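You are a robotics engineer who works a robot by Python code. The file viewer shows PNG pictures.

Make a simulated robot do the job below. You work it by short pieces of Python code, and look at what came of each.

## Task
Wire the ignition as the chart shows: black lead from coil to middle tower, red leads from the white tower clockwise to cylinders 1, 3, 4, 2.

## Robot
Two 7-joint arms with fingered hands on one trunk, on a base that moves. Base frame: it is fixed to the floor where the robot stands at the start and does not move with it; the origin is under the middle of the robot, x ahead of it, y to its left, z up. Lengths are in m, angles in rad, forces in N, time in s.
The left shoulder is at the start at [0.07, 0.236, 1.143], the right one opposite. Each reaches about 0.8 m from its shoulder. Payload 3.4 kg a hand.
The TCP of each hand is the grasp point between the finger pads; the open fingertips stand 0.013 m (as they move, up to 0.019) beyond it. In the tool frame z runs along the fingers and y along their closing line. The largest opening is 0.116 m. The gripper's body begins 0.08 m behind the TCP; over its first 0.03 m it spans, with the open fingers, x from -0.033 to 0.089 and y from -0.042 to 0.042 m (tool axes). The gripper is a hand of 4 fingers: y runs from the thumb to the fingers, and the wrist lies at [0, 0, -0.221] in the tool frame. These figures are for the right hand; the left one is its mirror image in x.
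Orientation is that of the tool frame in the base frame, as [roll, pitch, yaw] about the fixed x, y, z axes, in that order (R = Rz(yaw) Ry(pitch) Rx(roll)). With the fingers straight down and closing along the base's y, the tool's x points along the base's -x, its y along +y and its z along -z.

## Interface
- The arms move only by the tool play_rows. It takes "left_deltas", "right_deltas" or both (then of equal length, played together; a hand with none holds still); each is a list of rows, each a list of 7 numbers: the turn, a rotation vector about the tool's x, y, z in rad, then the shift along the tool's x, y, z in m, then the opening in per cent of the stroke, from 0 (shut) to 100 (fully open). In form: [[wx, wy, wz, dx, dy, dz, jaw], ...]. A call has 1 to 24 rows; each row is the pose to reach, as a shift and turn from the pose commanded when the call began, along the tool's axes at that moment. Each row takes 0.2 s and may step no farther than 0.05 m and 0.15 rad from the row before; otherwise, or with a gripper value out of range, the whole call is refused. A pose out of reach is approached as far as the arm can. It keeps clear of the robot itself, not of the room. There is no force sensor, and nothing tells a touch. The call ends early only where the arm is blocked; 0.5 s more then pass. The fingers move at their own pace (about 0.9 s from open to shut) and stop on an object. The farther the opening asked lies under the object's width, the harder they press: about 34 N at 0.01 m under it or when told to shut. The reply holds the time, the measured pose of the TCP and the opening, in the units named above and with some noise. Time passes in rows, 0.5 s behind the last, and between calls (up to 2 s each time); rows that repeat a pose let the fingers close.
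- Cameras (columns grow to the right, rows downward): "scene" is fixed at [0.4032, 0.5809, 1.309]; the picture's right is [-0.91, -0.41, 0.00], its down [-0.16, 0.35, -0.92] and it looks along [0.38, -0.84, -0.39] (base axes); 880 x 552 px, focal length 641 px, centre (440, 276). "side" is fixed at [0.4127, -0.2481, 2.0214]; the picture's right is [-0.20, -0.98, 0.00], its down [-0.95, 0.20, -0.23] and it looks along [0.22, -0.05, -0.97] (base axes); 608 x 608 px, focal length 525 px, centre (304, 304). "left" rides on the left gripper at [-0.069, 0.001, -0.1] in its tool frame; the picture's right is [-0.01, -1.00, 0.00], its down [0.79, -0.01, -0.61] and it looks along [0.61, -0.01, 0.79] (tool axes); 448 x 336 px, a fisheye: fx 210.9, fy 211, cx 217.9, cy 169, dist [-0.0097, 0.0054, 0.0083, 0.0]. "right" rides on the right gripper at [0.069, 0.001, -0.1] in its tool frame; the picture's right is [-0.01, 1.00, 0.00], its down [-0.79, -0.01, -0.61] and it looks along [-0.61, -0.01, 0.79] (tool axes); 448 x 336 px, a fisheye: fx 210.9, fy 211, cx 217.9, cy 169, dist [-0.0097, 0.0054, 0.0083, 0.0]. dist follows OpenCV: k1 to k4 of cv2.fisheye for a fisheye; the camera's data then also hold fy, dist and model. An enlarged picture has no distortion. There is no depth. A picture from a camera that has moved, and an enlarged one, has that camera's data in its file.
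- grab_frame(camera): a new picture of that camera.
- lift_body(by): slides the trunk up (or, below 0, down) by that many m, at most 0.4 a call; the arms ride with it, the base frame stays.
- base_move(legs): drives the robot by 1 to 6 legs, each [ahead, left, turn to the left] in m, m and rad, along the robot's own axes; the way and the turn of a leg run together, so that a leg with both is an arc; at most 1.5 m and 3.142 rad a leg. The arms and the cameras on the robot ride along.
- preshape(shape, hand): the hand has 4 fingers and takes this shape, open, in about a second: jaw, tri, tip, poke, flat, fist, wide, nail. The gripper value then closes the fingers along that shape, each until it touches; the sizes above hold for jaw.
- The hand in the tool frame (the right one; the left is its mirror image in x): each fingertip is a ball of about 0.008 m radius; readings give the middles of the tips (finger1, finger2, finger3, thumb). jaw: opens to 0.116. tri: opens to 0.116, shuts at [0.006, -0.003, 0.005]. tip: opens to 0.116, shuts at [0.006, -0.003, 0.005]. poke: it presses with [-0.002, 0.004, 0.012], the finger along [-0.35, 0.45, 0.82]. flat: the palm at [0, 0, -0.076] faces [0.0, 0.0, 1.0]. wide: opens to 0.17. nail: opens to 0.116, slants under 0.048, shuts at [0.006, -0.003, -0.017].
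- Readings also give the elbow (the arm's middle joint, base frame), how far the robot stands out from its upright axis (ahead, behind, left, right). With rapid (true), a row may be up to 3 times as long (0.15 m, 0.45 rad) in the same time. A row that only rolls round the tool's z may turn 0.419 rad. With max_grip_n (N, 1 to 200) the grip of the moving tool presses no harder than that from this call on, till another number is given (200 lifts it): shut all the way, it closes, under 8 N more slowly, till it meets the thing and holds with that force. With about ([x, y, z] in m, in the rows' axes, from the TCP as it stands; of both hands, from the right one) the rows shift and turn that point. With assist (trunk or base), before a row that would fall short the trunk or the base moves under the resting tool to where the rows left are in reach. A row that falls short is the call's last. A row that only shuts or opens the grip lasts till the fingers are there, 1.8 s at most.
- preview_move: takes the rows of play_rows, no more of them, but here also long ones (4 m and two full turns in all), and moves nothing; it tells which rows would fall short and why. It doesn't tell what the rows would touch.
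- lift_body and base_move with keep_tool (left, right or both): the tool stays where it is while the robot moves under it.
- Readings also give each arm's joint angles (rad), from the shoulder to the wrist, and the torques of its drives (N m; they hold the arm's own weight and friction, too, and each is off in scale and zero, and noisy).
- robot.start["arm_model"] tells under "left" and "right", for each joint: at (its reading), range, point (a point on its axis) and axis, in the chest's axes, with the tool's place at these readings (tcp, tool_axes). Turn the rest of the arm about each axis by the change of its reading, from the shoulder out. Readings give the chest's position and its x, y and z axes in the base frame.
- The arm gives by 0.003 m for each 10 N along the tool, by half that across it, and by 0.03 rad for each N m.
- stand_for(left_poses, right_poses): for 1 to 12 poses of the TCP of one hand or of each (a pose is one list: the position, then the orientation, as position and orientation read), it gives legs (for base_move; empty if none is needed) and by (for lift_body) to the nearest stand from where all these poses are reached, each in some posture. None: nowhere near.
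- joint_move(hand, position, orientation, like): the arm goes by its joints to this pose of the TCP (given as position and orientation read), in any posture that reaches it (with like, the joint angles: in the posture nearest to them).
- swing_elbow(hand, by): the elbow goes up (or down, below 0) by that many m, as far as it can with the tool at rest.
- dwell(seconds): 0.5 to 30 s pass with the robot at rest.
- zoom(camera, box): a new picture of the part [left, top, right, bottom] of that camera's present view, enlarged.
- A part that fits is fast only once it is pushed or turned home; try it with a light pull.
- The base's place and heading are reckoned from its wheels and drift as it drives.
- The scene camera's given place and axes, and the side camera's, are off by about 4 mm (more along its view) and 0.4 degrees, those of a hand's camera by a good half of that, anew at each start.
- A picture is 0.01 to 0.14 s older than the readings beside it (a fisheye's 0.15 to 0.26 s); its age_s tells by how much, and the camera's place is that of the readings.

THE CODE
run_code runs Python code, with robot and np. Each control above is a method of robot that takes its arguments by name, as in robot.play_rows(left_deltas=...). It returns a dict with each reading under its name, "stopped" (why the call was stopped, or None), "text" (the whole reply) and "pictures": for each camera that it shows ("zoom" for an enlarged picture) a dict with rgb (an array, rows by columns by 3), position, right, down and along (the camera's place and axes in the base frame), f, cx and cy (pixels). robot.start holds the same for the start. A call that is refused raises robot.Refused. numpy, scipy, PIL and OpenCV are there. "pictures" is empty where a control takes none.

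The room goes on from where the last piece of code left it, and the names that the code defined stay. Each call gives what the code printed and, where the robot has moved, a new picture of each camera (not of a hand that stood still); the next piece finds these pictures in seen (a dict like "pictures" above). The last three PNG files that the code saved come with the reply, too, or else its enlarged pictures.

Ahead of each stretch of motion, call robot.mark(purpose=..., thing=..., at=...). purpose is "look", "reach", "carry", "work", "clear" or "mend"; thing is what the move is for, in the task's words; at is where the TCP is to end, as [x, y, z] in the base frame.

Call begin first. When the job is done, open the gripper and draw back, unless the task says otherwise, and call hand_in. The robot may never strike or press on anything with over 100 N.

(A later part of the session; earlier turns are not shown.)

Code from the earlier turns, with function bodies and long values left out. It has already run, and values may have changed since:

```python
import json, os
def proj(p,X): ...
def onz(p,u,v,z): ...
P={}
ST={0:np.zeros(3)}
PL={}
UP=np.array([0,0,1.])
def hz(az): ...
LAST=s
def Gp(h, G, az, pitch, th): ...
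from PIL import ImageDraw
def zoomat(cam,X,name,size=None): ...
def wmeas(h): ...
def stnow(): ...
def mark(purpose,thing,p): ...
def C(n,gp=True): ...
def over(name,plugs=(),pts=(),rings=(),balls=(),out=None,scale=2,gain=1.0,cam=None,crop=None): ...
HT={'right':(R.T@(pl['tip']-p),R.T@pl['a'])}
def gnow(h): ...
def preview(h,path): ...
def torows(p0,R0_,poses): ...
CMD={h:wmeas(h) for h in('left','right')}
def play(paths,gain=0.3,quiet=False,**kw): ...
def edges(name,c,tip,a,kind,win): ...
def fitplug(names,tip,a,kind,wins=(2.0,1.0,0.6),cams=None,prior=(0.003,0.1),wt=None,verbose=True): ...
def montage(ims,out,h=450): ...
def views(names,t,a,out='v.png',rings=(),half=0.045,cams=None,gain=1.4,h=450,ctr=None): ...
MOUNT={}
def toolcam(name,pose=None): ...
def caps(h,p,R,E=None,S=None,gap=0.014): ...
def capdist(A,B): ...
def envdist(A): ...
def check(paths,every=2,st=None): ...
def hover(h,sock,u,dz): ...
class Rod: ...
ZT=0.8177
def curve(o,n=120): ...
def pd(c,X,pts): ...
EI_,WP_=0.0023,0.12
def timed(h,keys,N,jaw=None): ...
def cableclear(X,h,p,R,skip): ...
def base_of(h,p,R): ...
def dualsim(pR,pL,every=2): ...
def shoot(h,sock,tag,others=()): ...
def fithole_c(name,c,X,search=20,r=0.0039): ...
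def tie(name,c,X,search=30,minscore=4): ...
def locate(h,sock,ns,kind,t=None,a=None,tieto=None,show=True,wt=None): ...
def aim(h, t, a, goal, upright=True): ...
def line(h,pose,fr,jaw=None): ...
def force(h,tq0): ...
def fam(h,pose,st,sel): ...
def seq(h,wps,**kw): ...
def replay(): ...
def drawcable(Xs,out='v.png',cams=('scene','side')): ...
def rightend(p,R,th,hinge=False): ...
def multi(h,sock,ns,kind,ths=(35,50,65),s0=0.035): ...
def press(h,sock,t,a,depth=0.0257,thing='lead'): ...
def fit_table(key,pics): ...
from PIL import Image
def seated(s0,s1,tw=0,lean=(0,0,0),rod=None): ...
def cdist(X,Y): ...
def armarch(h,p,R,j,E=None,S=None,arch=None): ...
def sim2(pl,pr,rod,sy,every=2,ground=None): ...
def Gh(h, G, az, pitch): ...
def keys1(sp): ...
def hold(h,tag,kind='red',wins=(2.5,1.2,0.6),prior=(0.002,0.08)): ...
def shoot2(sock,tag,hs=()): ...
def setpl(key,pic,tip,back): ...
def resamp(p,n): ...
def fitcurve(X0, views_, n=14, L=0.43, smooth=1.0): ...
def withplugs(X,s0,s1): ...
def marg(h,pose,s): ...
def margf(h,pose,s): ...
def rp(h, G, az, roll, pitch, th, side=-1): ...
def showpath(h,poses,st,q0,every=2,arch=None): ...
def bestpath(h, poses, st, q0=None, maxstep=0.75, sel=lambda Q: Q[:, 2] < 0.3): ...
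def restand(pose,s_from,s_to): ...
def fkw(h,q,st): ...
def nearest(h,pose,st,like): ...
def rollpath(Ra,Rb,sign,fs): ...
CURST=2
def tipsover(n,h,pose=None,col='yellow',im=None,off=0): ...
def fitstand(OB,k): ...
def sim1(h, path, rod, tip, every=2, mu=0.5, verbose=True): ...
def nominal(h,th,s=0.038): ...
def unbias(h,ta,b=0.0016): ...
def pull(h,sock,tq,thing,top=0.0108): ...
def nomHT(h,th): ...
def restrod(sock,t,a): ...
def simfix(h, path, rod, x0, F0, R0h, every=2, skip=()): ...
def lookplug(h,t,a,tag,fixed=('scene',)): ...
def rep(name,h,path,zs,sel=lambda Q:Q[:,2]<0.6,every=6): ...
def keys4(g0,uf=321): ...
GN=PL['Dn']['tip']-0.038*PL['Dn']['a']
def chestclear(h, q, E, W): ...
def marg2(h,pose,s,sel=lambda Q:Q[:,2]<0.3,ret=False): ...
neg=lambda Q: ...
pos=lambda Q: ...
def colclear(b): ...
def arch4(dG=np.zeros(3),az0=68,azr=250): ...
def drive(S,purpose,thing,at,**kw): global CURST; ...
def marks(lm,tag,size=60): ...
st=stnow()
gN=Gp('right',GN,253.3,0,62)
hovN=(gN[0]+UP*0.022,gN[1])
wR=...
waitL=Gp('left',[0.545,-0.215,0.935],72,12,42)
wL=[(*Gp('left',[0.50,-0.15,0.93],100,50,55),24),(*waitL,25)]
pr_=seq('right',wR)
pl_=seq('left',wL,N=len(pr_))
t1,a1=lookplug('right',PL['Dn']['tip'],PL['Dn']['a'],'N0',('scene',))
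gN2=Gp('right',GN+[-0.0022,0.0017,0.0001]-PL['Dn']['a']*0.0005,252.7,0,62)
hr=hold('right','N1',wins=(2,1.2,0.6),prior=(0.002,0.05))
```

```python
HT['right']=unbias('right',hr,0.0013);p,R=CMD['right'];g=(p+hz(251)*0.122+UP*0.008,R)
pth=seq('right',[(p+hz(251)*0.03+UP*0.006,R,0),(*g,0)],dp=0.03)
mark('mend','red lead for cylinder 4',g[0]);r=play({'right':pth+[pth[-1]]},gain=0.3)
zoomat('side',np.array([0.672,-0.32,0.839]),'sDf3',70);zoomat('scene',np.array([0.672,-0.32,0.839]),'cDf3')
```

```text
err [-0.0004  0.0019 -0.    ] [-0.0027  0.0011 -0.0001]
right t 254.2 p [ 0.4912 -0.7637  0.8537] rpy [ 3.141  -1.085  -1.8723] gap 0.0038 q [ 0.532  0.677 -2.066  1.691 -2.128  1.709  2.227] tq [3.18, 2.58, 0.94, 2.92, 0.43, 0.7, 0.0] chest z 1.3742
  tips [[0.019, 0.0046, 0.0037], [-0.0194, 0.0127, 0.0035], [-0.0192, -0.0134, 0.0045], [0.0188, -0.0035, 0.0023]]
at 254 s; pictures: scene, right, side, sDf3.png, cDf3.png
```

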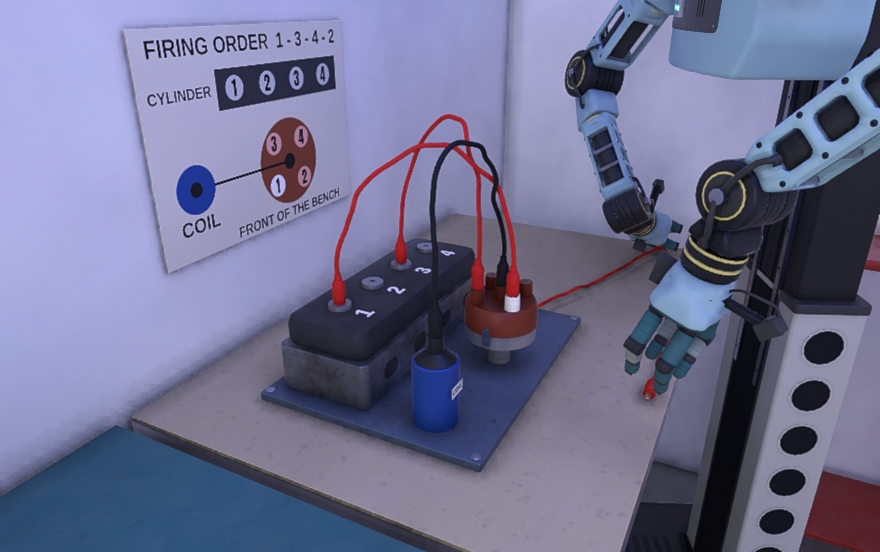

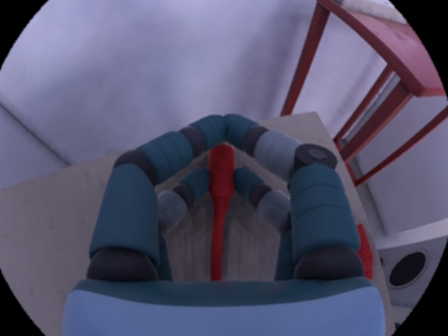

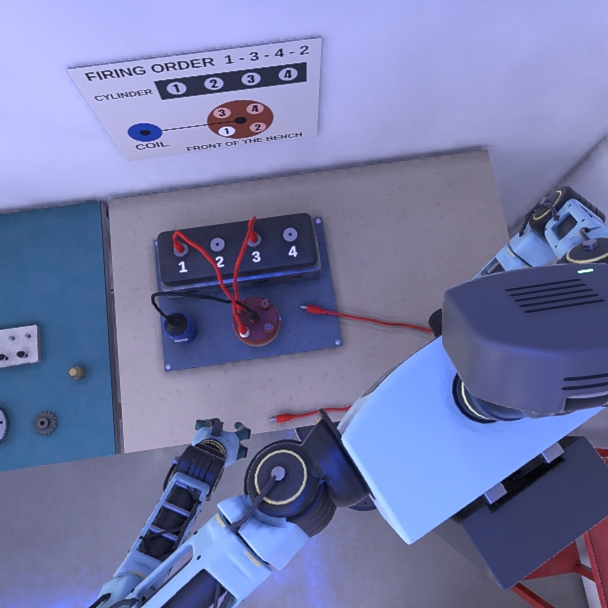

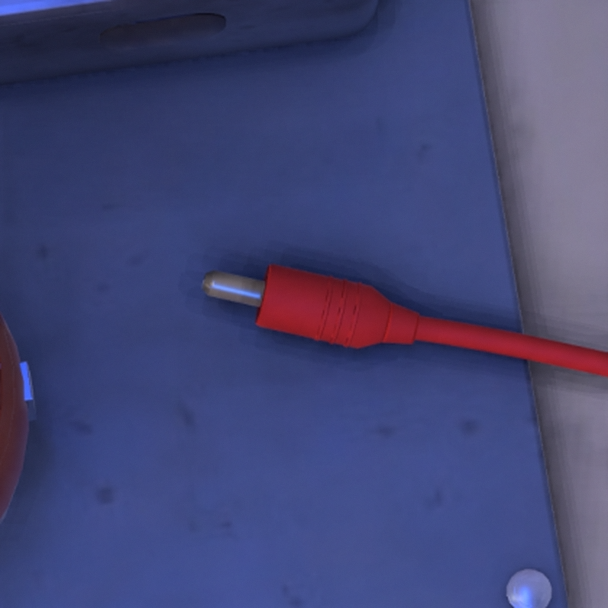

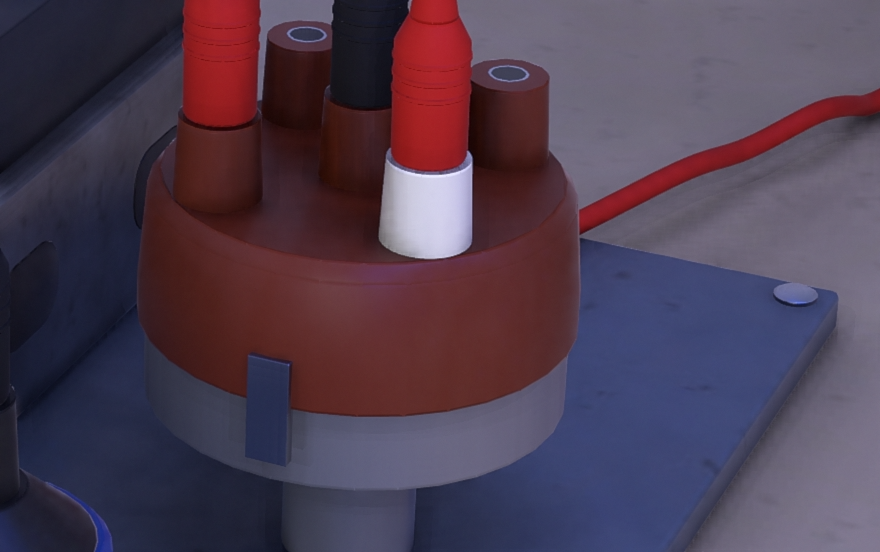

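```python
c=C('sDf3');zf=0.8385;t=onz(c,203,283,zf);b=onz(c,417,328,zf);a=(t-b)/np.linalg.norm(t-b)
t,a=fitplug(['sDf3'],t,a,'red',wins=(2,1,0.6));o=c['position'];m=t-0.025*a;m=o+(m-o)*(zf-o[2])/(m[2]-o[2]);a=a*[1,1,0];a/=np.linalg.norm(a)
PL['Df']=dict(tip=m+0.025*a,a=a,az=np.degrees(np.arctan2(a[1],a[0])));Gf=PL['Df']['tip']-0.038*a;azf=PL['Df']['az'];print(PL['Df'],Gf,np.linalg.norm(Gf-gnow('right')))
thL=44;gF=Gp('left',Gf,azf,0,thL);hovF=(gF[0]+UP*0.022,gF[1])
wL=[(*Gp('left',[0.50,-0.18,0.915],100,50,55),24),(*Gp('left',[0.56,-0.28,0.905],76,14,44),25),(*Gp('left',[0.63,-0.33,0.885],70,3,44),25),(*hovF,25)]
pl_=seq('left',wL);print(len(pl_));st=stnow()
o=showpath('left',pl_,st,LAST['left_joint angles'],every=2)
check({'left':pl_},every=4);preview('left',pl_+[(*gF,25)])
```

```text
plug tip [ 0.6823 -0.2957  0.8383] axis [0.4039 0.9138 0.0418] n {'sDf3': 153} med 0.04
{'tip': array([ 0.682 , -0.2956,  0.8385]), 'a': array([0.4043, 0.9146, 0.    ]), 'az': np.float64(66.15434515029845)} [ 0.6667 -0.3303  0.8385] 0.4630860459519279
16
0 [ 0.439 -0.088  0.929] ([1.1, 1.8, -2.2, 2.4, 0.6, -0.6, -1.4], 0.16, 0.05, [0.21, 0.03, 1.37]) (0.0937, 'tip', 'table') (0.176, 'box', '1')
2 [ 0.45  -0.099  0.927] ([1.2, 1.7, -2.3, 2.4, 0.6, -0.7, -1.6], 0.15, 0.12, [0.23, 0.04, 1.36]) (0.0919, 'tip', 'table') (0.153, 'prox', '1')
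4 [ 0.466 -0.12   0.924] ([-0.7, 1.3, -0.3, 2.4, 0.6, -1.1, -1.9], 0.14, 0.38, [0.22, 0.02, 1.3]) (0.0914, 'tip', 'table') (0.117, 'prox', '1')
6 [ 0.485 -0.146  0.923] ([-0.4, 1.1, -0.5, 2.4, 0.5, -1.4, -2.2], 0.16, 0.15, [0.23, -0.01, 1.23]) (0.0648, 'prox', 'cap') (0.085, 'prox', '1')
8 [ 0.507 -0.178  0.921] ([-0.2, 0.8, -0.7, 2.3, 0.2, -1.6, -2.4], 0.2, 0.18, [0.25, -0.05, 1.17]) (0.0373, 'prox', 'cap') (0.068, 'prox', '1')
10 [ 0.535 -0.228  0.92 ] ([-0.1, 0.5, -1.0, 2.2, -0.1, -1.9, -2.5], 0.14, 0.16, [0.3, -0.1, 1.13]) (0.0227, 'prox', 'T2') (0.068, 'prox', '1')
12 [ 0.581 -0.286  0.916] ([0.0, 0.2, -1.2, 1.9, -0.4, -2.0, -2.7], 0.06, 0.18, [0.34, -0.18, 1.1]) (0.0338, 'tip', 'cap') (0.098, 'cam', 'K')
14 [ 0.655 -0.321  0.889] ([0.1, -0.0, -1.2, 1.4, -0.6, -1.8, -2.7], 0.2, 0.24, [0.39, -0.24, 1.11]) (0.0326, 'prox', 'cover') (0.123, 'cam', 'K')
15 [ 0.671 -0.321  0.877] ([0.1, -0.1, -1.2, 1.3, -0.6, -1.7, -2.8], 0.25, 0.11, [0.4, -0.25, 1.11]) (0.014, 'prox', 'block') (0.124, 'cam', 'K')
0 l [ 0.44 -0.09  0.93] (0.16, 0.05) (0.0937, 'tip', 'table') arms (0.372, 'upper', 'upper') span 0.68
4 l [ 0.47 -0.12  0.92] (0.14, 0.38) (0.0914, 'tip', 'table') arms (0.358, 'prox', 'wrist') span 0.65
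8 l [ 0.51 -0.18  0.92] (0.2, 0.18) (0.0373, 'prox', 'cap') arms (0.274, 'box', 'wrist') span 0.59
12 l [ 0.58 -0.29  0.92] (0.06, 0.18) (0.0338, 'tip', 'cap') arms (0.103, 'wrist', 'wrist') span 0.49
15 l [ 0.67 -0.32  0.88] (0.25, 0.11) (0.014, 'prox', 'block') arms (0.029, 'wrist', 'wrist') span 0.48
left [ 0.12 -0.09 -1.18  1.3  -0.63 -1.74 -2.75] [ 0.47 -0.28  1.11]
every row is in reach
left fingertips at the last pose, as now bent (base frame): [[0.66, -0.302, 0.867], [0.649, -0.327, 0.84], [0.69, -0.344, 0.84], [0.7, -0.319, 0.867]]
at 254 s; pictures: scene, side
```

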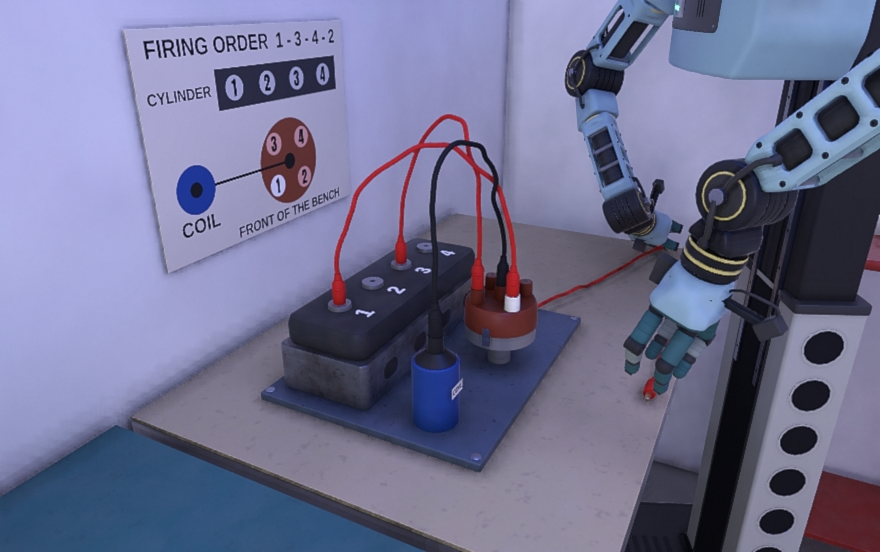

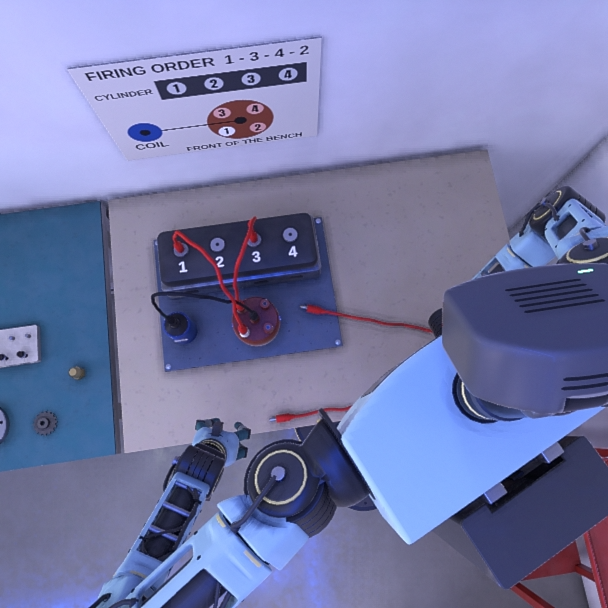

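```python
wL=[(*Gp('left',[0.495,-0.18,0.918],102,56,56),24),(*Gp('left',[0.555,-0.285,0.908],78,26,44),25),(*Gp('left',[0.63,-0.335,0.888],69,8,44),25),(*hovF,25)]
pl_=seq('left',wL);print(len(pl_),[envdist(caps('left',*q[:2],gap=0.0225))[0] for q in pl_])
mark('mend','red lead for cylinder 4, dropped plug',gF[0]);r=play({'left':pl_+[pl_[-1]]},gain=0.5)
t1,a1=lookplug('left',PL['Df']['tip'],PL['Df']['a'],'F0',('side',));print(np.degrees(np.arctan2(a1[1],a1[0]))%360)
```

```text
16 [0.094, 0.0935, 0.0928, 0.0924, 0.0922, 0.0884, 0.0695, 0.0532, 0.0404, 0.0298, 0.0228, 0.0328, 0.044, 0.0532, 0.031, 0.014]
err [0.0007 0.0004 0.0012] [ 0.0005 -0.0015 -0.0034]
left t 258.6 p [ 0.6715 -0.3207  0.8785] rpy [-3.14    0.769  -1.9893] gap 0.0291 q [ 0.908 -0.15  -2.133  1.321  0.593 -1.754 -2.03 ] tq [9.0, -3.75, 3.8, 2.21, -0.32, -0.64, -0.06] chest z 1.3756
  tips [[-0.0193, 0.0223, 0.0049], [0.0187, 0.0222, 0.0048], [0.0194, -0.0222, 0.0049], [-0.0191, -0.023, 0.0042]]
plug tip [ 0.6827 -0.2949  0.8415] axis [0.4311 0.9023 0.004 ] n {'lF0': 32} med 0.43
hand cam: plug - expected [-0.0005  0.0009  0.0047]
64.46399714268983
at 259 s; pictures: scene, left, side, v1.png, v2.png
```

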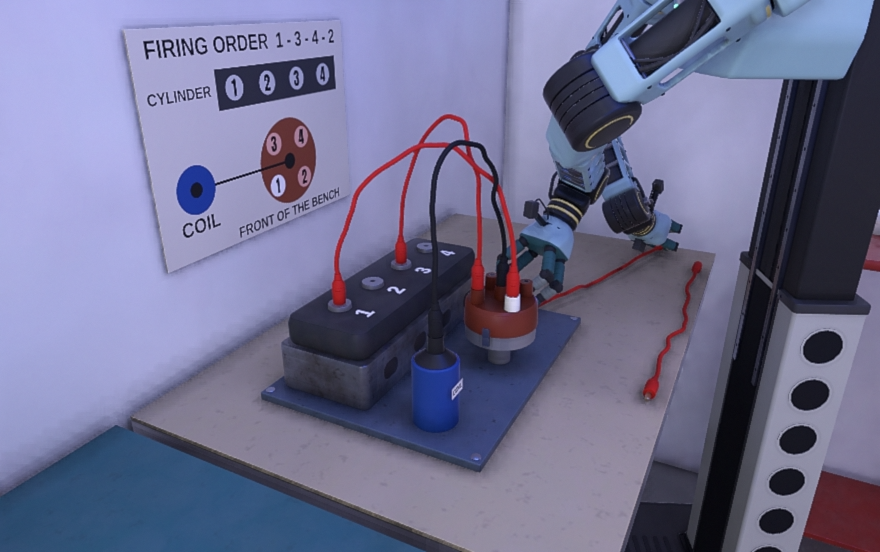

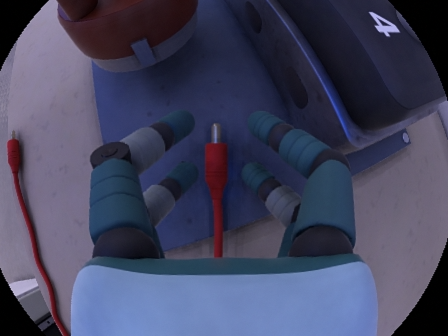

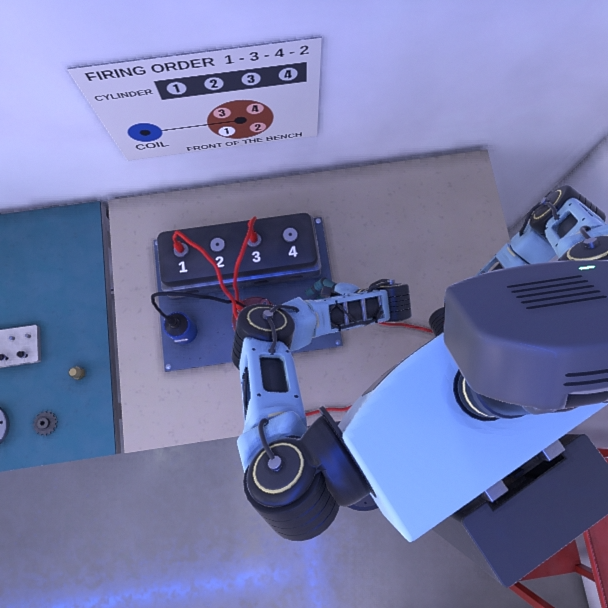

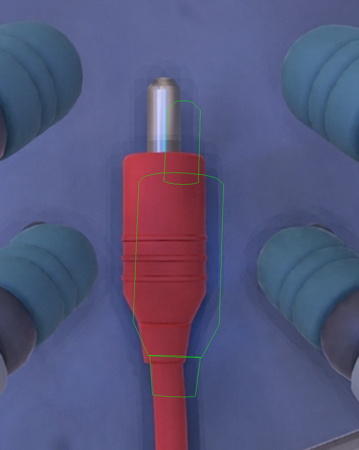

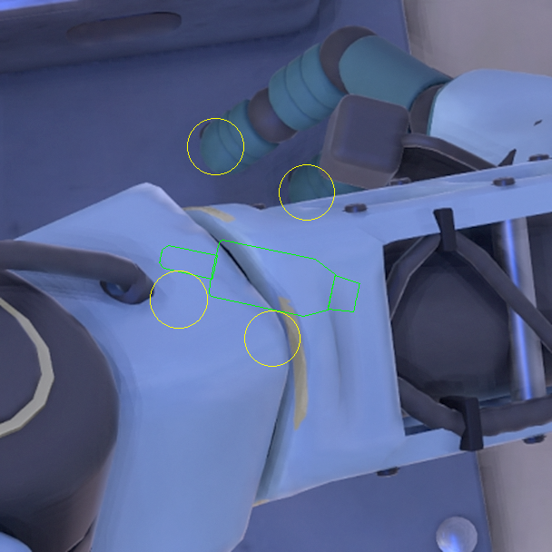

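```python
def lookfit(h,n,t,a,zc=None):
    c=toolcam(n,CMD[h]);R=CMD[h][1];best=None
    for dl in(-0.0035,0,0.0035):
        for da in(-0.004,0,0.004):
            t0=t+R[:,1]*dl+a*da;sc=len(edges(n,c,t0,a,'red',2.0)[0])
            if best is None or sc>best[0]: best=(sc,t0)
    t1,a1=fitplug([n],best[1],a,'red',cams={n:c},wins=(2.5,1.2,0.6),prior=(0.003,0.03));views([n],t1,a1,cams={n:c},out='v1.png')
    m=t1-0.025*a1;d=c['position']-m;t1=t1+d*0.012;print('plug - expected',((t1-0.038*a1)-(t-0.038*a)).round(4),'az',(np.degrees(np.arctan2(a1[1],a1[0]))%360).round(1))
    m=t1-0.025*a1;o=c['position'];m0=t-0.025*a;print('on its plane',(o+(m-o)*(m0[2]-o[2])/(m[2]-o[2])-m0).round(4));return t1,a1
t1,a1=lookfit('left','lF0',PL['Df']['tip'],PL['Df']['a'])
```

```text
plug tip [ 0.681  -0.2881  0.8346] axis [ 0.3902  0.9126 -0.1222] n {'lF0': 134} med 0.31
plug - expected [-0.0006  0.0072  0.0027] az 66.9
on its plane [-0.0007  0.0074  0.    ]
at 259 s; pictures: v1.png
```

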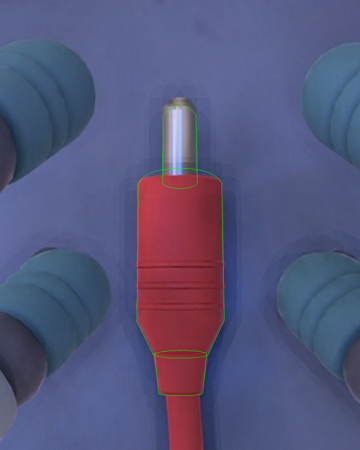

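```python
c=toolcam('lF0',CMD['left']);t2,a2=fitplug(['lF0'],t1+[0,0,0.002],PL['Df']['a']+[0,0,0.02],'red',cams={'lF0':c},wins=(2,1.0,0.6),prior=(0.003,0.01));print(t2-PL['Df']['tip'])
im=over('lF0',[(t2,a2)],out='none',scale=1,gain=1.3,cam=c);d=ImageDraw.Draw(im);p,R=CMD['left']
for q in LAST['left_fingertips']:
    X=p+R@np.array(q);uv=proj(c,X);r=0.008*c['f']/((X-c['position'])@c['along']);d.ellipse([uv[0]-r,uv[1]-r,uv[0]+r,uv[1]+r],outline='yellow')
zoomat('left',PL['Cl']['tip']-0.025*PL['Cl']['a'],'lF0c',60);os.remove('lF0c.png');c2=toolcam('lF0c',CMD['left'])
montage([im,over('lF0c',[(PL['Cl']['tip'],PL['Cl']['a'])],out='none',scale=1,gain=1.3,cam=c2)],'v.png',700)
print(MOUNT['left'],np.linalg.norm(C('lF0')['position']-c['position']))
```

```text
plug tip [ 0.681  -0.2881  0.8347] axis [ 0.39    0.9134 -0.1166] n {'lF0': 135} med 0.19
[-0.001   0.0075 -0.0038]
(array([-0.0694,  0.003 , -0.1004]), array([[-0.0075,  0.795 ,  0.6066],
       [-1.    , -0.0088, -0.0008],
       [ 0.0047, -0.6066,  0.795 ]])) 0.0012574470900056374
at 259 s; pictures: v.png
```

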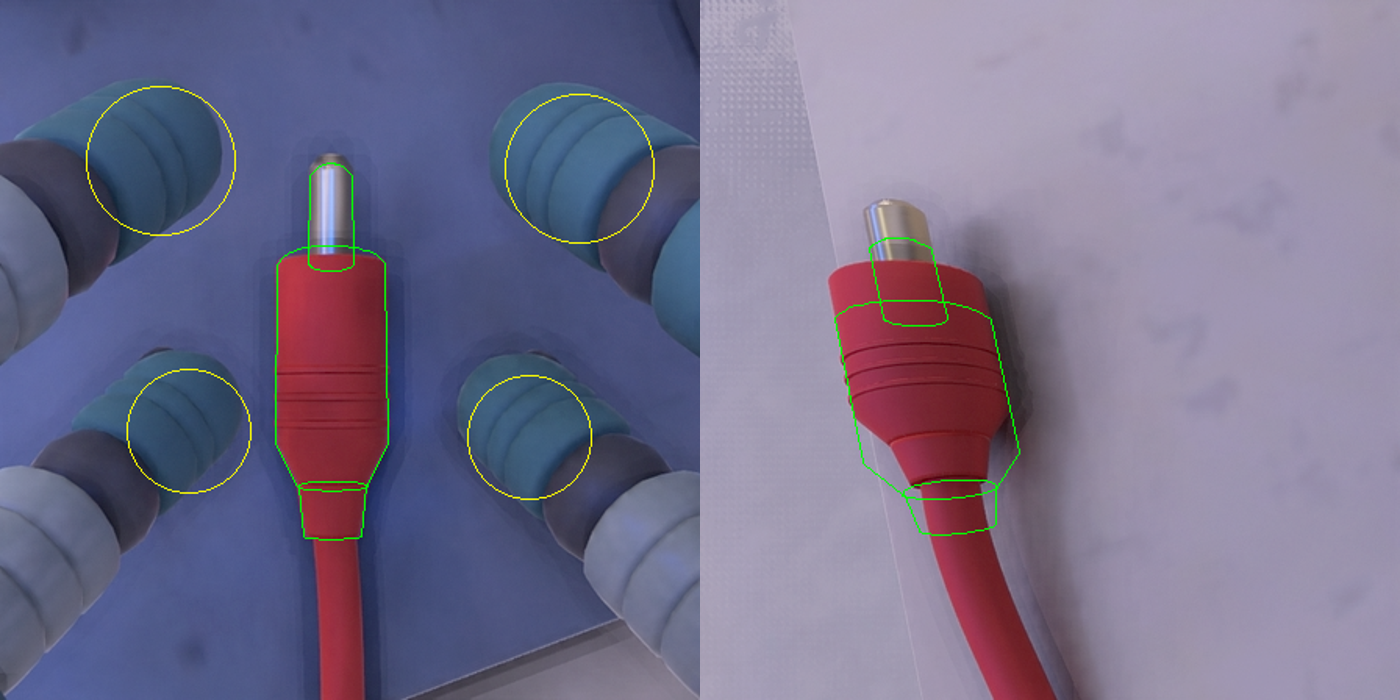

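```python
gF2=Gp('left',Gf+PL['Df']['a']*0.0032+hz(156)*0.002+UP*0.0006,66.4,0,thL)
r=play({'left':line('left',gF2,[0.3,0.7,1,1],jaw=24)+[(*gF2,0)]},gain=0)
t,a=nominal('left',thL,0.0405);HT['left']=(t+[0,0.0012,0],a);hl=hold('left','F1',wins=(2,1.2,0.6),prior=(0.002,0.03))
```

```text
err [-0.0013 -0.0003  0.0022] [ 0.0021 -0.0004  0.0038]
left t 261.8 p [ 0.6689 -0.3175  0.8581] rpy [ 3.141   0.77   -1.9793] gap 0.0057 q [ 0.862 -0.164 -2.155  1.236  0.576 -1.705 -2.03 ] tq [7.16, -3.86, 3.28, 1.83, -0.05, -0.03, -0.04] chest z 1.3756
  tips [[-0.0193, 0.0039, 0.0034], [0.0186, 0.0119, 0.0039], [0.0187, -0.014, 0.0037], [-0.0191, -0.0048, 0.0021]]
plug tip [-0.0102  0.0003  0.032 ] axis [-0.7856  0.0037  0.6187] n {'lF1': 90} med 0.36
grip s 0.0236 toward camera -0.0032 lateral 0.0001 theta 38.2
at 262 s; pictures: scene, left, side, left_v.png
```

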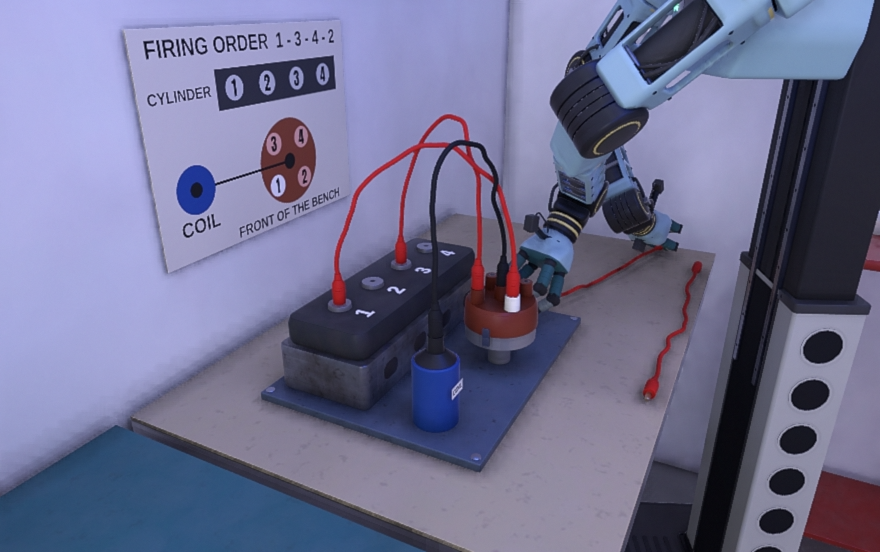

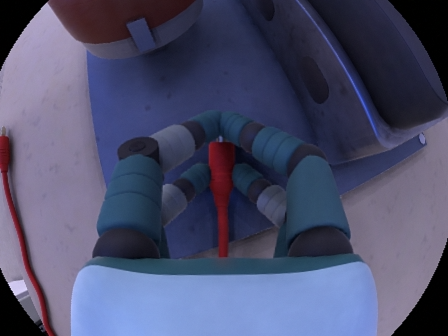

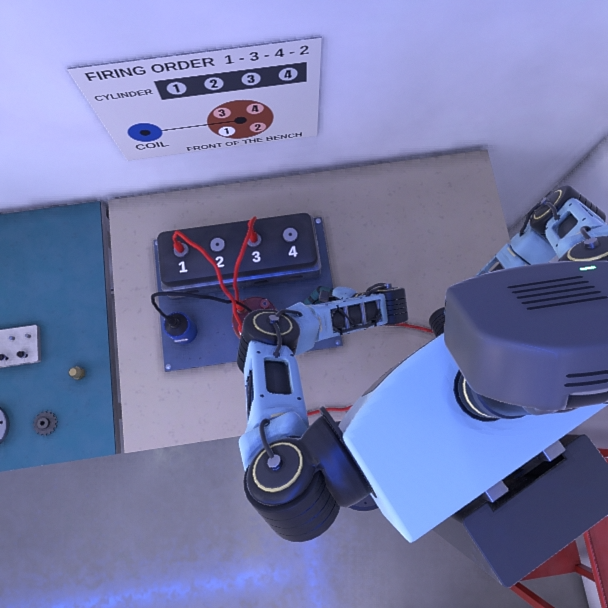

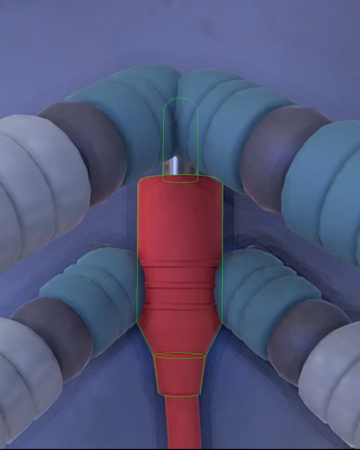

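```python
HT['left']=nominal('left',44,0.038)
def Gof(h): p,R=CMD[h];t,a=HT[h];return p+R@(t-0.038*a),R@a
print(Gof('left'),Gof('right'),np.linalg.norm(Gof('left')[0]-Gof('right')[0]))
def rph(h,G,az,roll,pitch,side):
    p,R=rp(h,G,az,roll,pitch,np.degrees(np.arctan2(HT[h][1][2],abs(HT[h][1][0]))),side);return np.array(G,float)-R@(HT[h][0]-0.038*HT[h][1]),R
def arch4():
    KL=[(0.12,[0.663,-0.332,0.860],68,10,12),(0.25,[0.658,-0.336,0.880],73,26,24),(0.40,[0.652,-0.336,0.912],85,45,38),(0.60,[0.648,-0.325,0.96],106,68,56),(0.81,[0.655,-0.28,1.015],134,86,77)]
    KR=[(0.456,250.5,253,14,0.852),(0.439,256,257,28,0.863),(0.407,268,268,46,0.878),(0.338,287,286,69,0.905),(0.25,309,306,88,0.975)]
    L=[(k[0],*rph('left',k[1],k[2],k[3],k[4],1)) for k in KL]+[(1,*hover('left','T4',253,0.028))]
    R_=[(k[0],*Gh('right',np.r_[(np.array(k[1])+hz(q[1])*q[0])[:2],q[4]],q[2],q[3])) for k,q in zip(KL,KR)]+[(1,*hover('right','C4',322,0.03))]
    return L,R_
L,R_=arch4();N=30;pl4=timed('left',L,N);pr4=timed('right',R_,N);st=stnow()
o=showpath('left',pl4,st,LAST['left_joint angles'],every=3);o=showpath('right',pr4,st,LAST['right_joint angles'],every=3)
rodD=Rod(EI_,WP_);x0,F0=base_of('left',*CMD['left']);p,R=CMD['right'];e=p+R@HT['right'][0];rodD.init([x0,(x0+e)/2+UP*0.002,e],F0);sy=np.sign(R[:,1]@CMD['left'][1][:,1])
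oo=sim2(pl4[:12],pr4[:12],rodD,sy,every=1,ground=lambda X:np.where(X[:,1]>-0.377,0.83,ZT))
idx=list(range(1,30,2));print(robot.preview_move(left_deltas=torows(*CMD['left'],[pl4[i] for i in idx]),right_deltas=torows(*CMD['right'],[pr4[i] for i in idx]))['text'][:600])
```

```text
(array([ 0.6669, -0.3273,  0.8395]), array([0.4003, 0.9164, 0.    ])) (array([ 0.4918, -0.7607,  0.8342]), array([-0.324 , -0.9457, -0.0251])) 0.46743197362466254
left max step 0.014 0.142
right max step 0.036 0.088
0 [ 0.67  -0.317  0.859] ([0.8, -0.1, -2.1, 1.3, 0.5, -1.7, -2.0], 0.28, 0.06, [0.54, -0.2, 1.19]) (0.0033, 'tip', 'plate') (0.081, 'elbow', 'K')
3 [ 0.664 -0.318  0.874] ([1.0, 0.0, -2.1, 1.6, 0.6, -1.6, -1.8], 0.43, 0.09, [0.56, -0.16, 1.21]) (0.0187, 'tip', 'plate') (0.068, 'elbow', 'K')
6 [ 0.657 -0.319  0.886] ([1.0, 0.2, -2.1, 1.8, 0.4, -1.5, -1.6], 0.45, 0.11, [0.54, -0.12, 1.22]) (0.0313, 'tip', 'plate') (0.071, 'cam', 'K')
9 [ 0.647 -0.32   0.901] ([0.9, 0.3, -2.0, 1.9, 0.2, -1.5, -1.3], 0.5, 0.09, [0.51, -0.09, 1.2]) (0.0467, 'tip', 'cap') (0.085, 'cam', 'K')
12 [ 0.639 -0.32   0.92 ] ([0.9, 0.4, -2.1, 2.0, 0.1, -1.6, -0.9], 0.43, 0.14, [0.51, -0.08, 1.2]) (0.0449, 'tip', 'cap') (0.083, 'prox', 'K')
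15 [ 0.632 -0.32   0.941] ([0.9, 0.3, -2.1, 2.0, 0.0, -1.7, -0.5], 0.26, 0.13, [0.51, -0.09, 1.2]) (0.0531, 'tip', 'cap') (0.083, 'prox', 'K')
18 [ 0.631 -0.318  0.965] ([0.7, 0.3, -1.9, 2.0, -0.1, -1.9, -0.3], 0.09, 0.07, [0.47, -0.11, 1.16]) (0.0639, 'tip', 'cap') (0.09, 'prox', 'K')
21 [ 0.636 -0.303  0.996] ([0.2, 0.3, -1.4, 2.0, -0.6, -2.0, -0.4], 0.06, 0.21, [0.38, -0.15, 1.11]) (0.0703, 'tip', 'T2') (0.081, 'tip', 'K')
24 [ 0.645 -0.282  1.005] ([-0.1, 0.1, -1.1, 2.0, -0.9, -1.9, -0.4], 0.15, 0.07, [0.33, -0.22, 1.1]) (0.0606, 'tip', 'plugM') (0.059, 'tip', 'K')
27 [ 0.663 -0.252  1.004] ([-0.2, -0.1, -0.9, 1.9, -1.0, -1.8, -0.2], 0.22, 0.08, [0.33, -0.27, 1.11]) (0.0331, 'tip', 'plugM') (0.029, 'tip', 'K')
29 [ 0.674 -0.235  1.003] ([-0.2, -0.2, -0.8, 1.8, -1.1, -1.8, -0.2], 0.23, 0.04, [0.34, -0.28, 1.11]) (0.0212, 'tip', 'plugM') (0.015, 'tip', 'K')
0 [ 0.493 -0.766  0.857] ([0.6, 0.7, -2.1, 1.7, -2.1, 1.7, 2.2], 0.33, 0.05, [0.67, -0.77, 1.18]) (0.0114, 'tip', 'table') (0.339, 'wrist', 'K')
3 [ 0.51 -0.77  0.87] ([0.7, 0.9, -2.2, 2.0, -2.3, 1.6, 2.3], 0.37, 0.07, [0.68, -0.8, 1.21]) (0.0261, 'tip', 'table') (0.363, 'wrist', 'K')
6 [ 0.54  -0.774  0.877] ([0.8, 1.0, -2.3, 2.1, -2.5, 1.5, 2.2], 0.27, 0.06, [0.68, -0.83, 1.25]) (0.0349, 'tip', 'table') (0.393, 'wrist', 'K')
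9 [ 0.593 -0.769  0.884] ([0.9, 1.3, -2.3, 2.2, -2.7, 1.3, 1.9], 0.21, 0.15, [0.66, -0.88, 1.3]) (0.0446, 'tip', 'table') (0.417, 'wrist', '3')
12 [ 0.658 -0.752  0.892] ([1.0, 1.5, -2.2, 2.2, -2.6, 1.0, 1.6], 0.25, 0.34, [0.63, -0.9, 1.34]) (0.0559, 'tip', 'table') (0.422, 'wrist', '3')
15 [ 0.721 -0.705  0.901] ([1.3, 1.5, -2.3, 2.1, -2.3, 0.8, 1.2], 0.23, 0.13, [0.64, -0.9, 1.34]) (0.0688, 'tip', 'table') (0.406, 'wrist', '3')
18 [ 0.77  -0.64   0.917] ([1.3, 1.4, -2.2, 2.0, -1.9, 0.7, 0.8], 0.4, 0.15, [0.67, -0.88, 1.34]) (0.0829, 'tip', 'table') (0.375, 'prox', '3')
21 [ 0.81  -0.551  0.952] ([1.3, 1.1, -2.0, 1.8, -1.5, 0.8, 0.5], 0.57, 0.12, [0.72, -0.84, 1.33]) (0.1018, 'wrist', 'wall') (0.284, 'prox', '3')
24 [ 0.828 -0.457  0.98 ] ([1.3, 0.9, -1.9, 1.6, -1.3, 0.9, 0.3], 0.71, 0.1, [0.75, -0.78, 1.32]) (0.0662, 'wrist', 'wall') (0.191, 'prox', '3')
27 [ 0.836 -0.361  0.999] ([1.3, 0.6, -1.7, 1.4, -1.3, 1.1, 0.2], 0.84, 0.12, [0.77, -0.69, 1.3]) (0.0436, 'tip', 'cover') (0.096, 'prox', '3')
29 [ 0.837 -0.313  1.006] ([1.3, 0.4, -1.7, 1.2, -1.3, 1.2, 0.1], 0.77, 0.07, [0.77, -0.64, 1.3]) (0.0463, 'tip', 'C4') (0.053, 'prox', '3')
0 pivot L -0.016 R 0.012 F 1.41 apex [ 0.66 -0.35  0.84] arch {'K': 0.205, '1': 0.228, '3': 0.225} (0.115, 'cam', 'K') (0.339, 'wrist', 'K') own (0.032, 'tip') (0.016, 'box')
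1 pivot L -0.020 R 0.018 F 0.37 apex [ 0.65 -0.36  0.85] arch {'K': 0.202, '1': 0.224, '3': 0.222} (0.105, 'cam', 'K') (0.346, 'wrist', 'K') own (0.032, 'tip') (0.023, 'box')
2 pivot L -0.023 R 0.021 F 0.35 apex [ 0.65 -0.37  0.86] arch {'K': 0.198, '1': 0.221, '3': 0.218} (0.096, 'cam', 'K') (0.354, 'wrist', 'K') own (0.032, 'tip') (0.028, 'box')
3 pivot L -0.024 R 0.023 F 0.42 apex [ 0.65 -0.37  0.87] arch {'K': 0.194, '1': 0.218, '3': 0.216} (0.087, 'cam', 'K') (0.363, 'wrist', 'K') own (0.032, 'tip') (0.029, 'tip')
4 pivot L -0.024 R 0.024 F 0.49 apex [ 0.65 -0.38  0.87] arch {'K': 0.191, '1': 0.215, '3': 0.213} (0.08, 'cam', 'K') (0.372, 'wrist', 'K') own (0.032, 'tip') (0.028, 'tip')
5 pivot L -0.023 R 0.024 F 0.54 apex [ 0.64 -0.38  0.88] arch {'K': 0.189, '1': 0.213, '3': 0.211} (0.074, 'cam', 'K') (0.383, 'wrist', 'K') own (0.032, 'tip') (0.028, 'tip')
6 pivot L -0.014 R 0.018 F 0.57 apex [ 0.63 -0.4   0.89] arch {'K': 0.186, '1': 0.21, '3': 0.208} (0.071, 'cam', 'K') (0.393, 'wrist', 'K') own (0.032, 'tip') (0.027, 'tip')
7 pivot L -0.001 R 0.004 F 0.56 apex [ 0.57 -0.52  0.92] arch {'K': 0.182, '1': 0.207, '3': 0.205} (0.071, 'cam', 'K') (0.404, 'wrist', 'K') own (0.032, 'tip') (0.018, 'box')
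8 pivot L 0.001 R 0.000 F 0.54 apex [ 0.6  -0.54  0.95] arch {'K': 0.179, '1': 0.204, '3': 0.202} (0.077, 'cam', 'K') (0.415, 'wrist', '3') own (0.032, 'tip') (0.012, 'box')
9 pivot L 0.000 R -0.000 F 0.51 apex [ 0.61 -0.54  0.97] arch {'K': 0.174, '1': 0.2, '3': 0.199} (0.085, 'cam', 'K') (0.417, 'wrist', '3') own (0.032, 'tip') (0.011, 'box')
10 pivot L -0.000 R 0.000 F 0.49 apex [ 0.63 -0.53  0.98] arch {'K': 0.17, '1': 0.196, '3': 0.195} (0.093, 'prox', 'K') (0.419, 'wrist', '3') own (0.032, 'tip') (0.012, 'box')
11 pivot L -0.001 R 0.001 F 0.47 apex [ 0.64 -0.53  0.99] arch {'K': 0.165, '1': 0.192, '3': 0.19} (0.087, 'prox', 'K') (0.422, 'wrist', '3') own (0.032, 'tip') (0.013, 'box')
every row is in reach
left fingertips at the last pose, as now bent (base frame): [[0.674, -0.249, 0.987], [0.689, -0.226, 1.014], [0.664, -0.219, 1.014], [0.665, -0.248, 0.988]]
right fingertips at the last pose, as now bent (base frame): [[0.848, -0.33, 0.995], [0.816, -0.316, 1.011], [0.832, -0.295, 1.011], [0.854, -0.325, 0.997]]
at 262 s; pictures: scene, side
```

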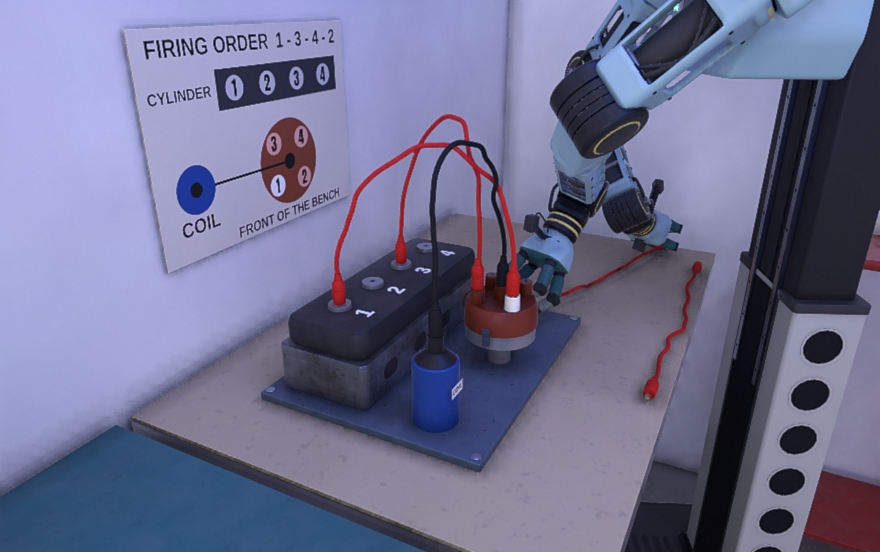

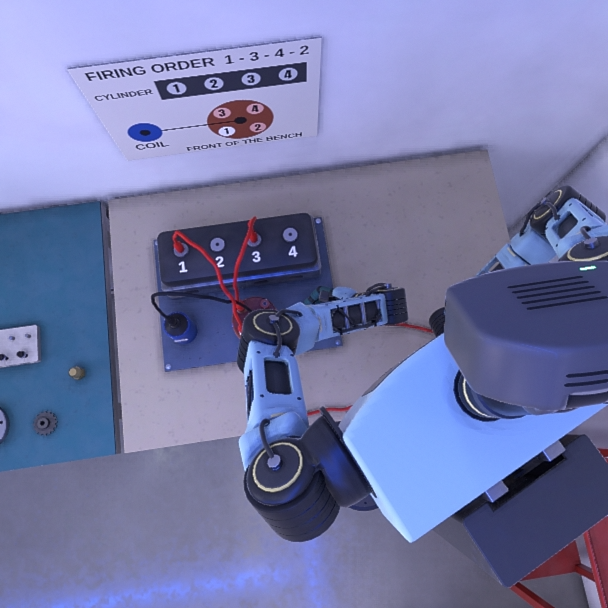

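```python
mark('carry','red lead for cylinder 4',pr4[-1][0])
r=play({'left':pl4[:15],'right':pr4[:15]},gain=0)
hl=hold('left','F2',wins=(2,1.2,0.6),prior=(0.002,0.06));hr=hold('right','N2',wins=(2,1.2,0.6),prior=(0.002,0.06))
```

```text
err [-0.0012  0.0029  0.0002] [0.0009 0.0005 0.0014]
left t 266.2 p [ 0.6325 -0.317   0.9338] rpy [-2.5    -0.262  -0.8153] gap 0.0056 q [ 0.712  0.415 -1.923  2.053 -0.103 -1.686 -0.784] tq [6.76, -1.88, 3.29, 4.54, -0.61, -0.34, -0.09] chest z 1.3756
  tips [[-0.0193, 0.0039, 0.0034], [0.0186, 0.0119, 0.0039], [0.0187, -0.014, 0.0037], [-0.0191, -0.0048, 0.0021]]
err [-0.0003 -0.001   0.0018] [ 0.003   0.0023 -0.0012]
right t 266.2 p [ 0.7001 -0.7243  0.8991] rpy [-3.128  -0.098  -1.4453] gap 0.0038 q [ 0.963  1.515 -2.005  2.196 -2.438  0.915  1.293] tq [3.46, 3.34, 3.87, 2.57, -0.08, 0.19, 0.08] chest z 1.3756
  tips [[0.019, 0.0046, 0.0037], [-0.0194, 0.0127, 0.0035], [-0.0192, -0.0134, 0.0045], [0.0188, -0.0035, 0.0023]]
plug tip [-0.0098  0.0002  0.0327] axis [-0.7898  0.003   0.6133] n {'lF2': 90} med 0.32
grip s 0.0237 toward camera -0.0043 lateral 0.0001 theta 37.8
plug tip [-0.0034  0.0019  0.0411] axis [0.447  0.0232 0.8942] n {'rN2': 92} med 0.2
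grip s 0.0233 toward camera -0.0022 lateral 0.001 theta 63.4
at 266 s; pictures: scene, right, left, side, left_v.png, right_v.png
```

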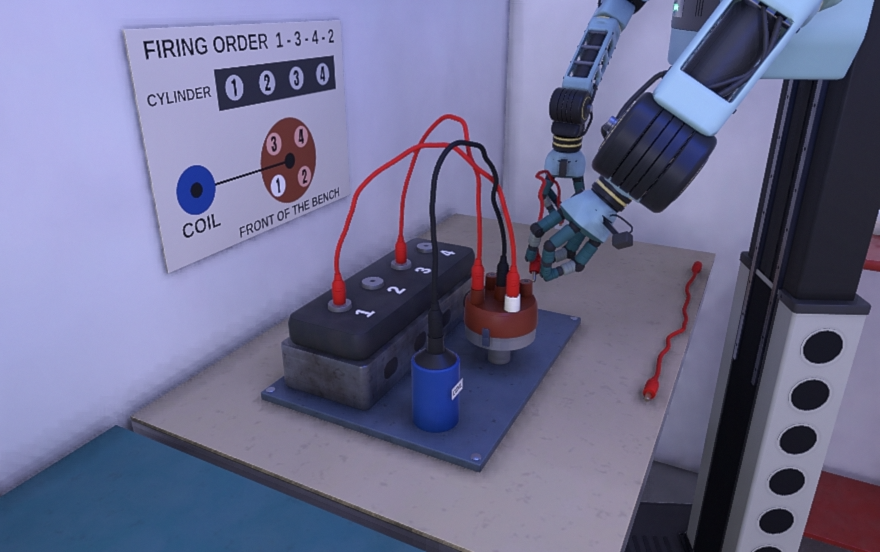

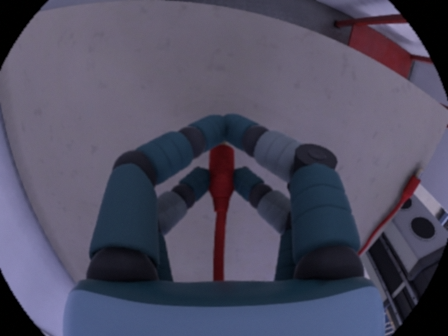

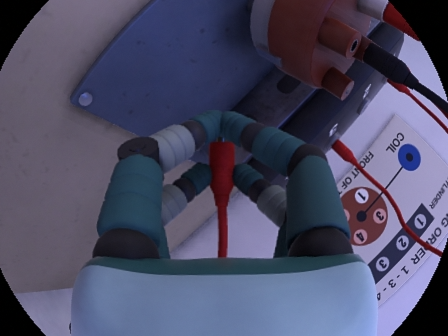

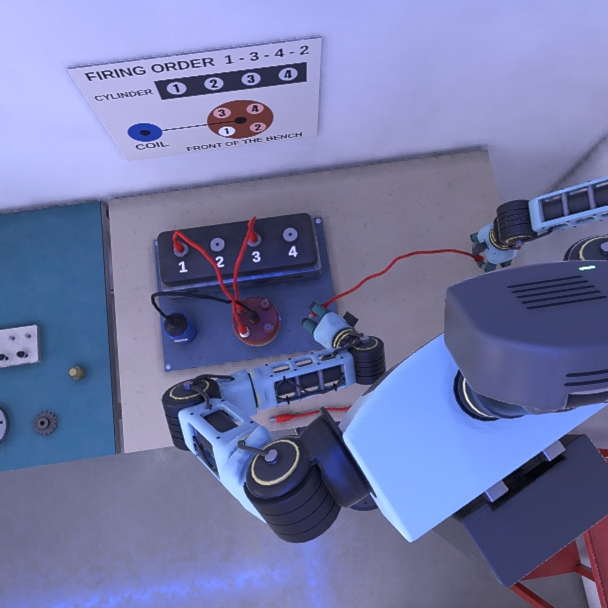

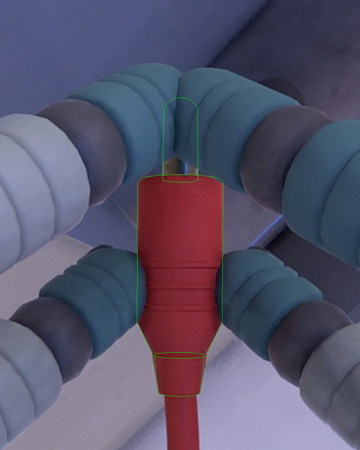

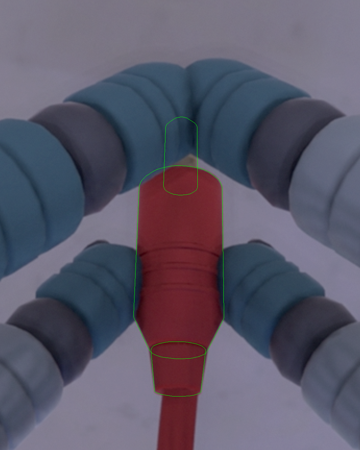

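```python
r=play({'left':pl4[15:]+[pl4[-1]],'right':pr4[15:]+[pr4[-1]]},gain=0.5)
nsT=shoot('left','T4','T41');t4,a4=locate('left','T4',nsT,'red');Image.open('v.png').save('vT.png')
nsC=shoot('right','C4','C40');tc,ac=locate('right','C4',nsC,'red');Image.open('v.png').save('vC.png');os.remove('v.png')
```

```text
err [-0.0017  0.0041 -0.0001] [ 0.0011 -0.0037  0.0043]
left t 269.8 p [ 0.6728 -0.2312  1.0029] rpy [ 3.137  -0.805   1.2817] gap 0.0056 q [-0.054 -0.023 -0.869  1.871 -0.904 -1.904 -0.068] tq [4.39, -4.57, 0.1, 5.39, -0.66, -0.06, -0.06] chest z 1.3748
  tips [[-0.0193, 0.0039, 0.0034], [0.0186, 0.0119, 0.0039], [0.0193, -0.014, 0.0023], [-0.0191, -0.0048, 0.0021]]
err [ 0.0004  0.0004 -0.0001] [ 0.0004  0.0003 -0.0012]
right t 269.8 p [ 0.8374 -0.3127  1.0059] rpy [-3.11    0.463  -0.6643] gap 0.0038 q [ 1.3    0.38  -1.696  1.185 -1.25   1.136  0.129] tq [16.58, -0.78, 7.38, 0.93, 0.22, -0.07, 0.08] chest z 1.3748
  tips [[0.019, 0.0046, 0.0037], [-0.0194, 0.0127, 0.0035], [-0.0192, -0.0134, 0.0045], [0.0188, -0.0035, 0.0023]]
lT41 hole score 6.3 shift [-0.0035 -0.0001 -0.0021]
plug tip [ 0.6735 -0.2228  0.9731] axis [-0.034  -0.0826 -0.996 ] n {'cT41': 71, 'sT41': 49, 'lT41': 47} med 0.47
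tip - hole (mm) [-4.8 -3.5 25.6] tilt deg [-1.9 -4.7]
rC40 hole score 7.9 shift [-0.0008 -0.0034 -0.0017]
plug tip [ 0.8231 -0.3066  0.9704] axis [ 0.0549 -0.0516 -0.9972] n {'cC40': 78, 'sC40': 45, 'rC40': 44} med 0.46
tip - hole (mm) [ 2.  -4.9 28.8] tilt deg [ 3.1 -3. ]
at 270 s; pictures: scene, right, left, side, vT.png, vC.png
```

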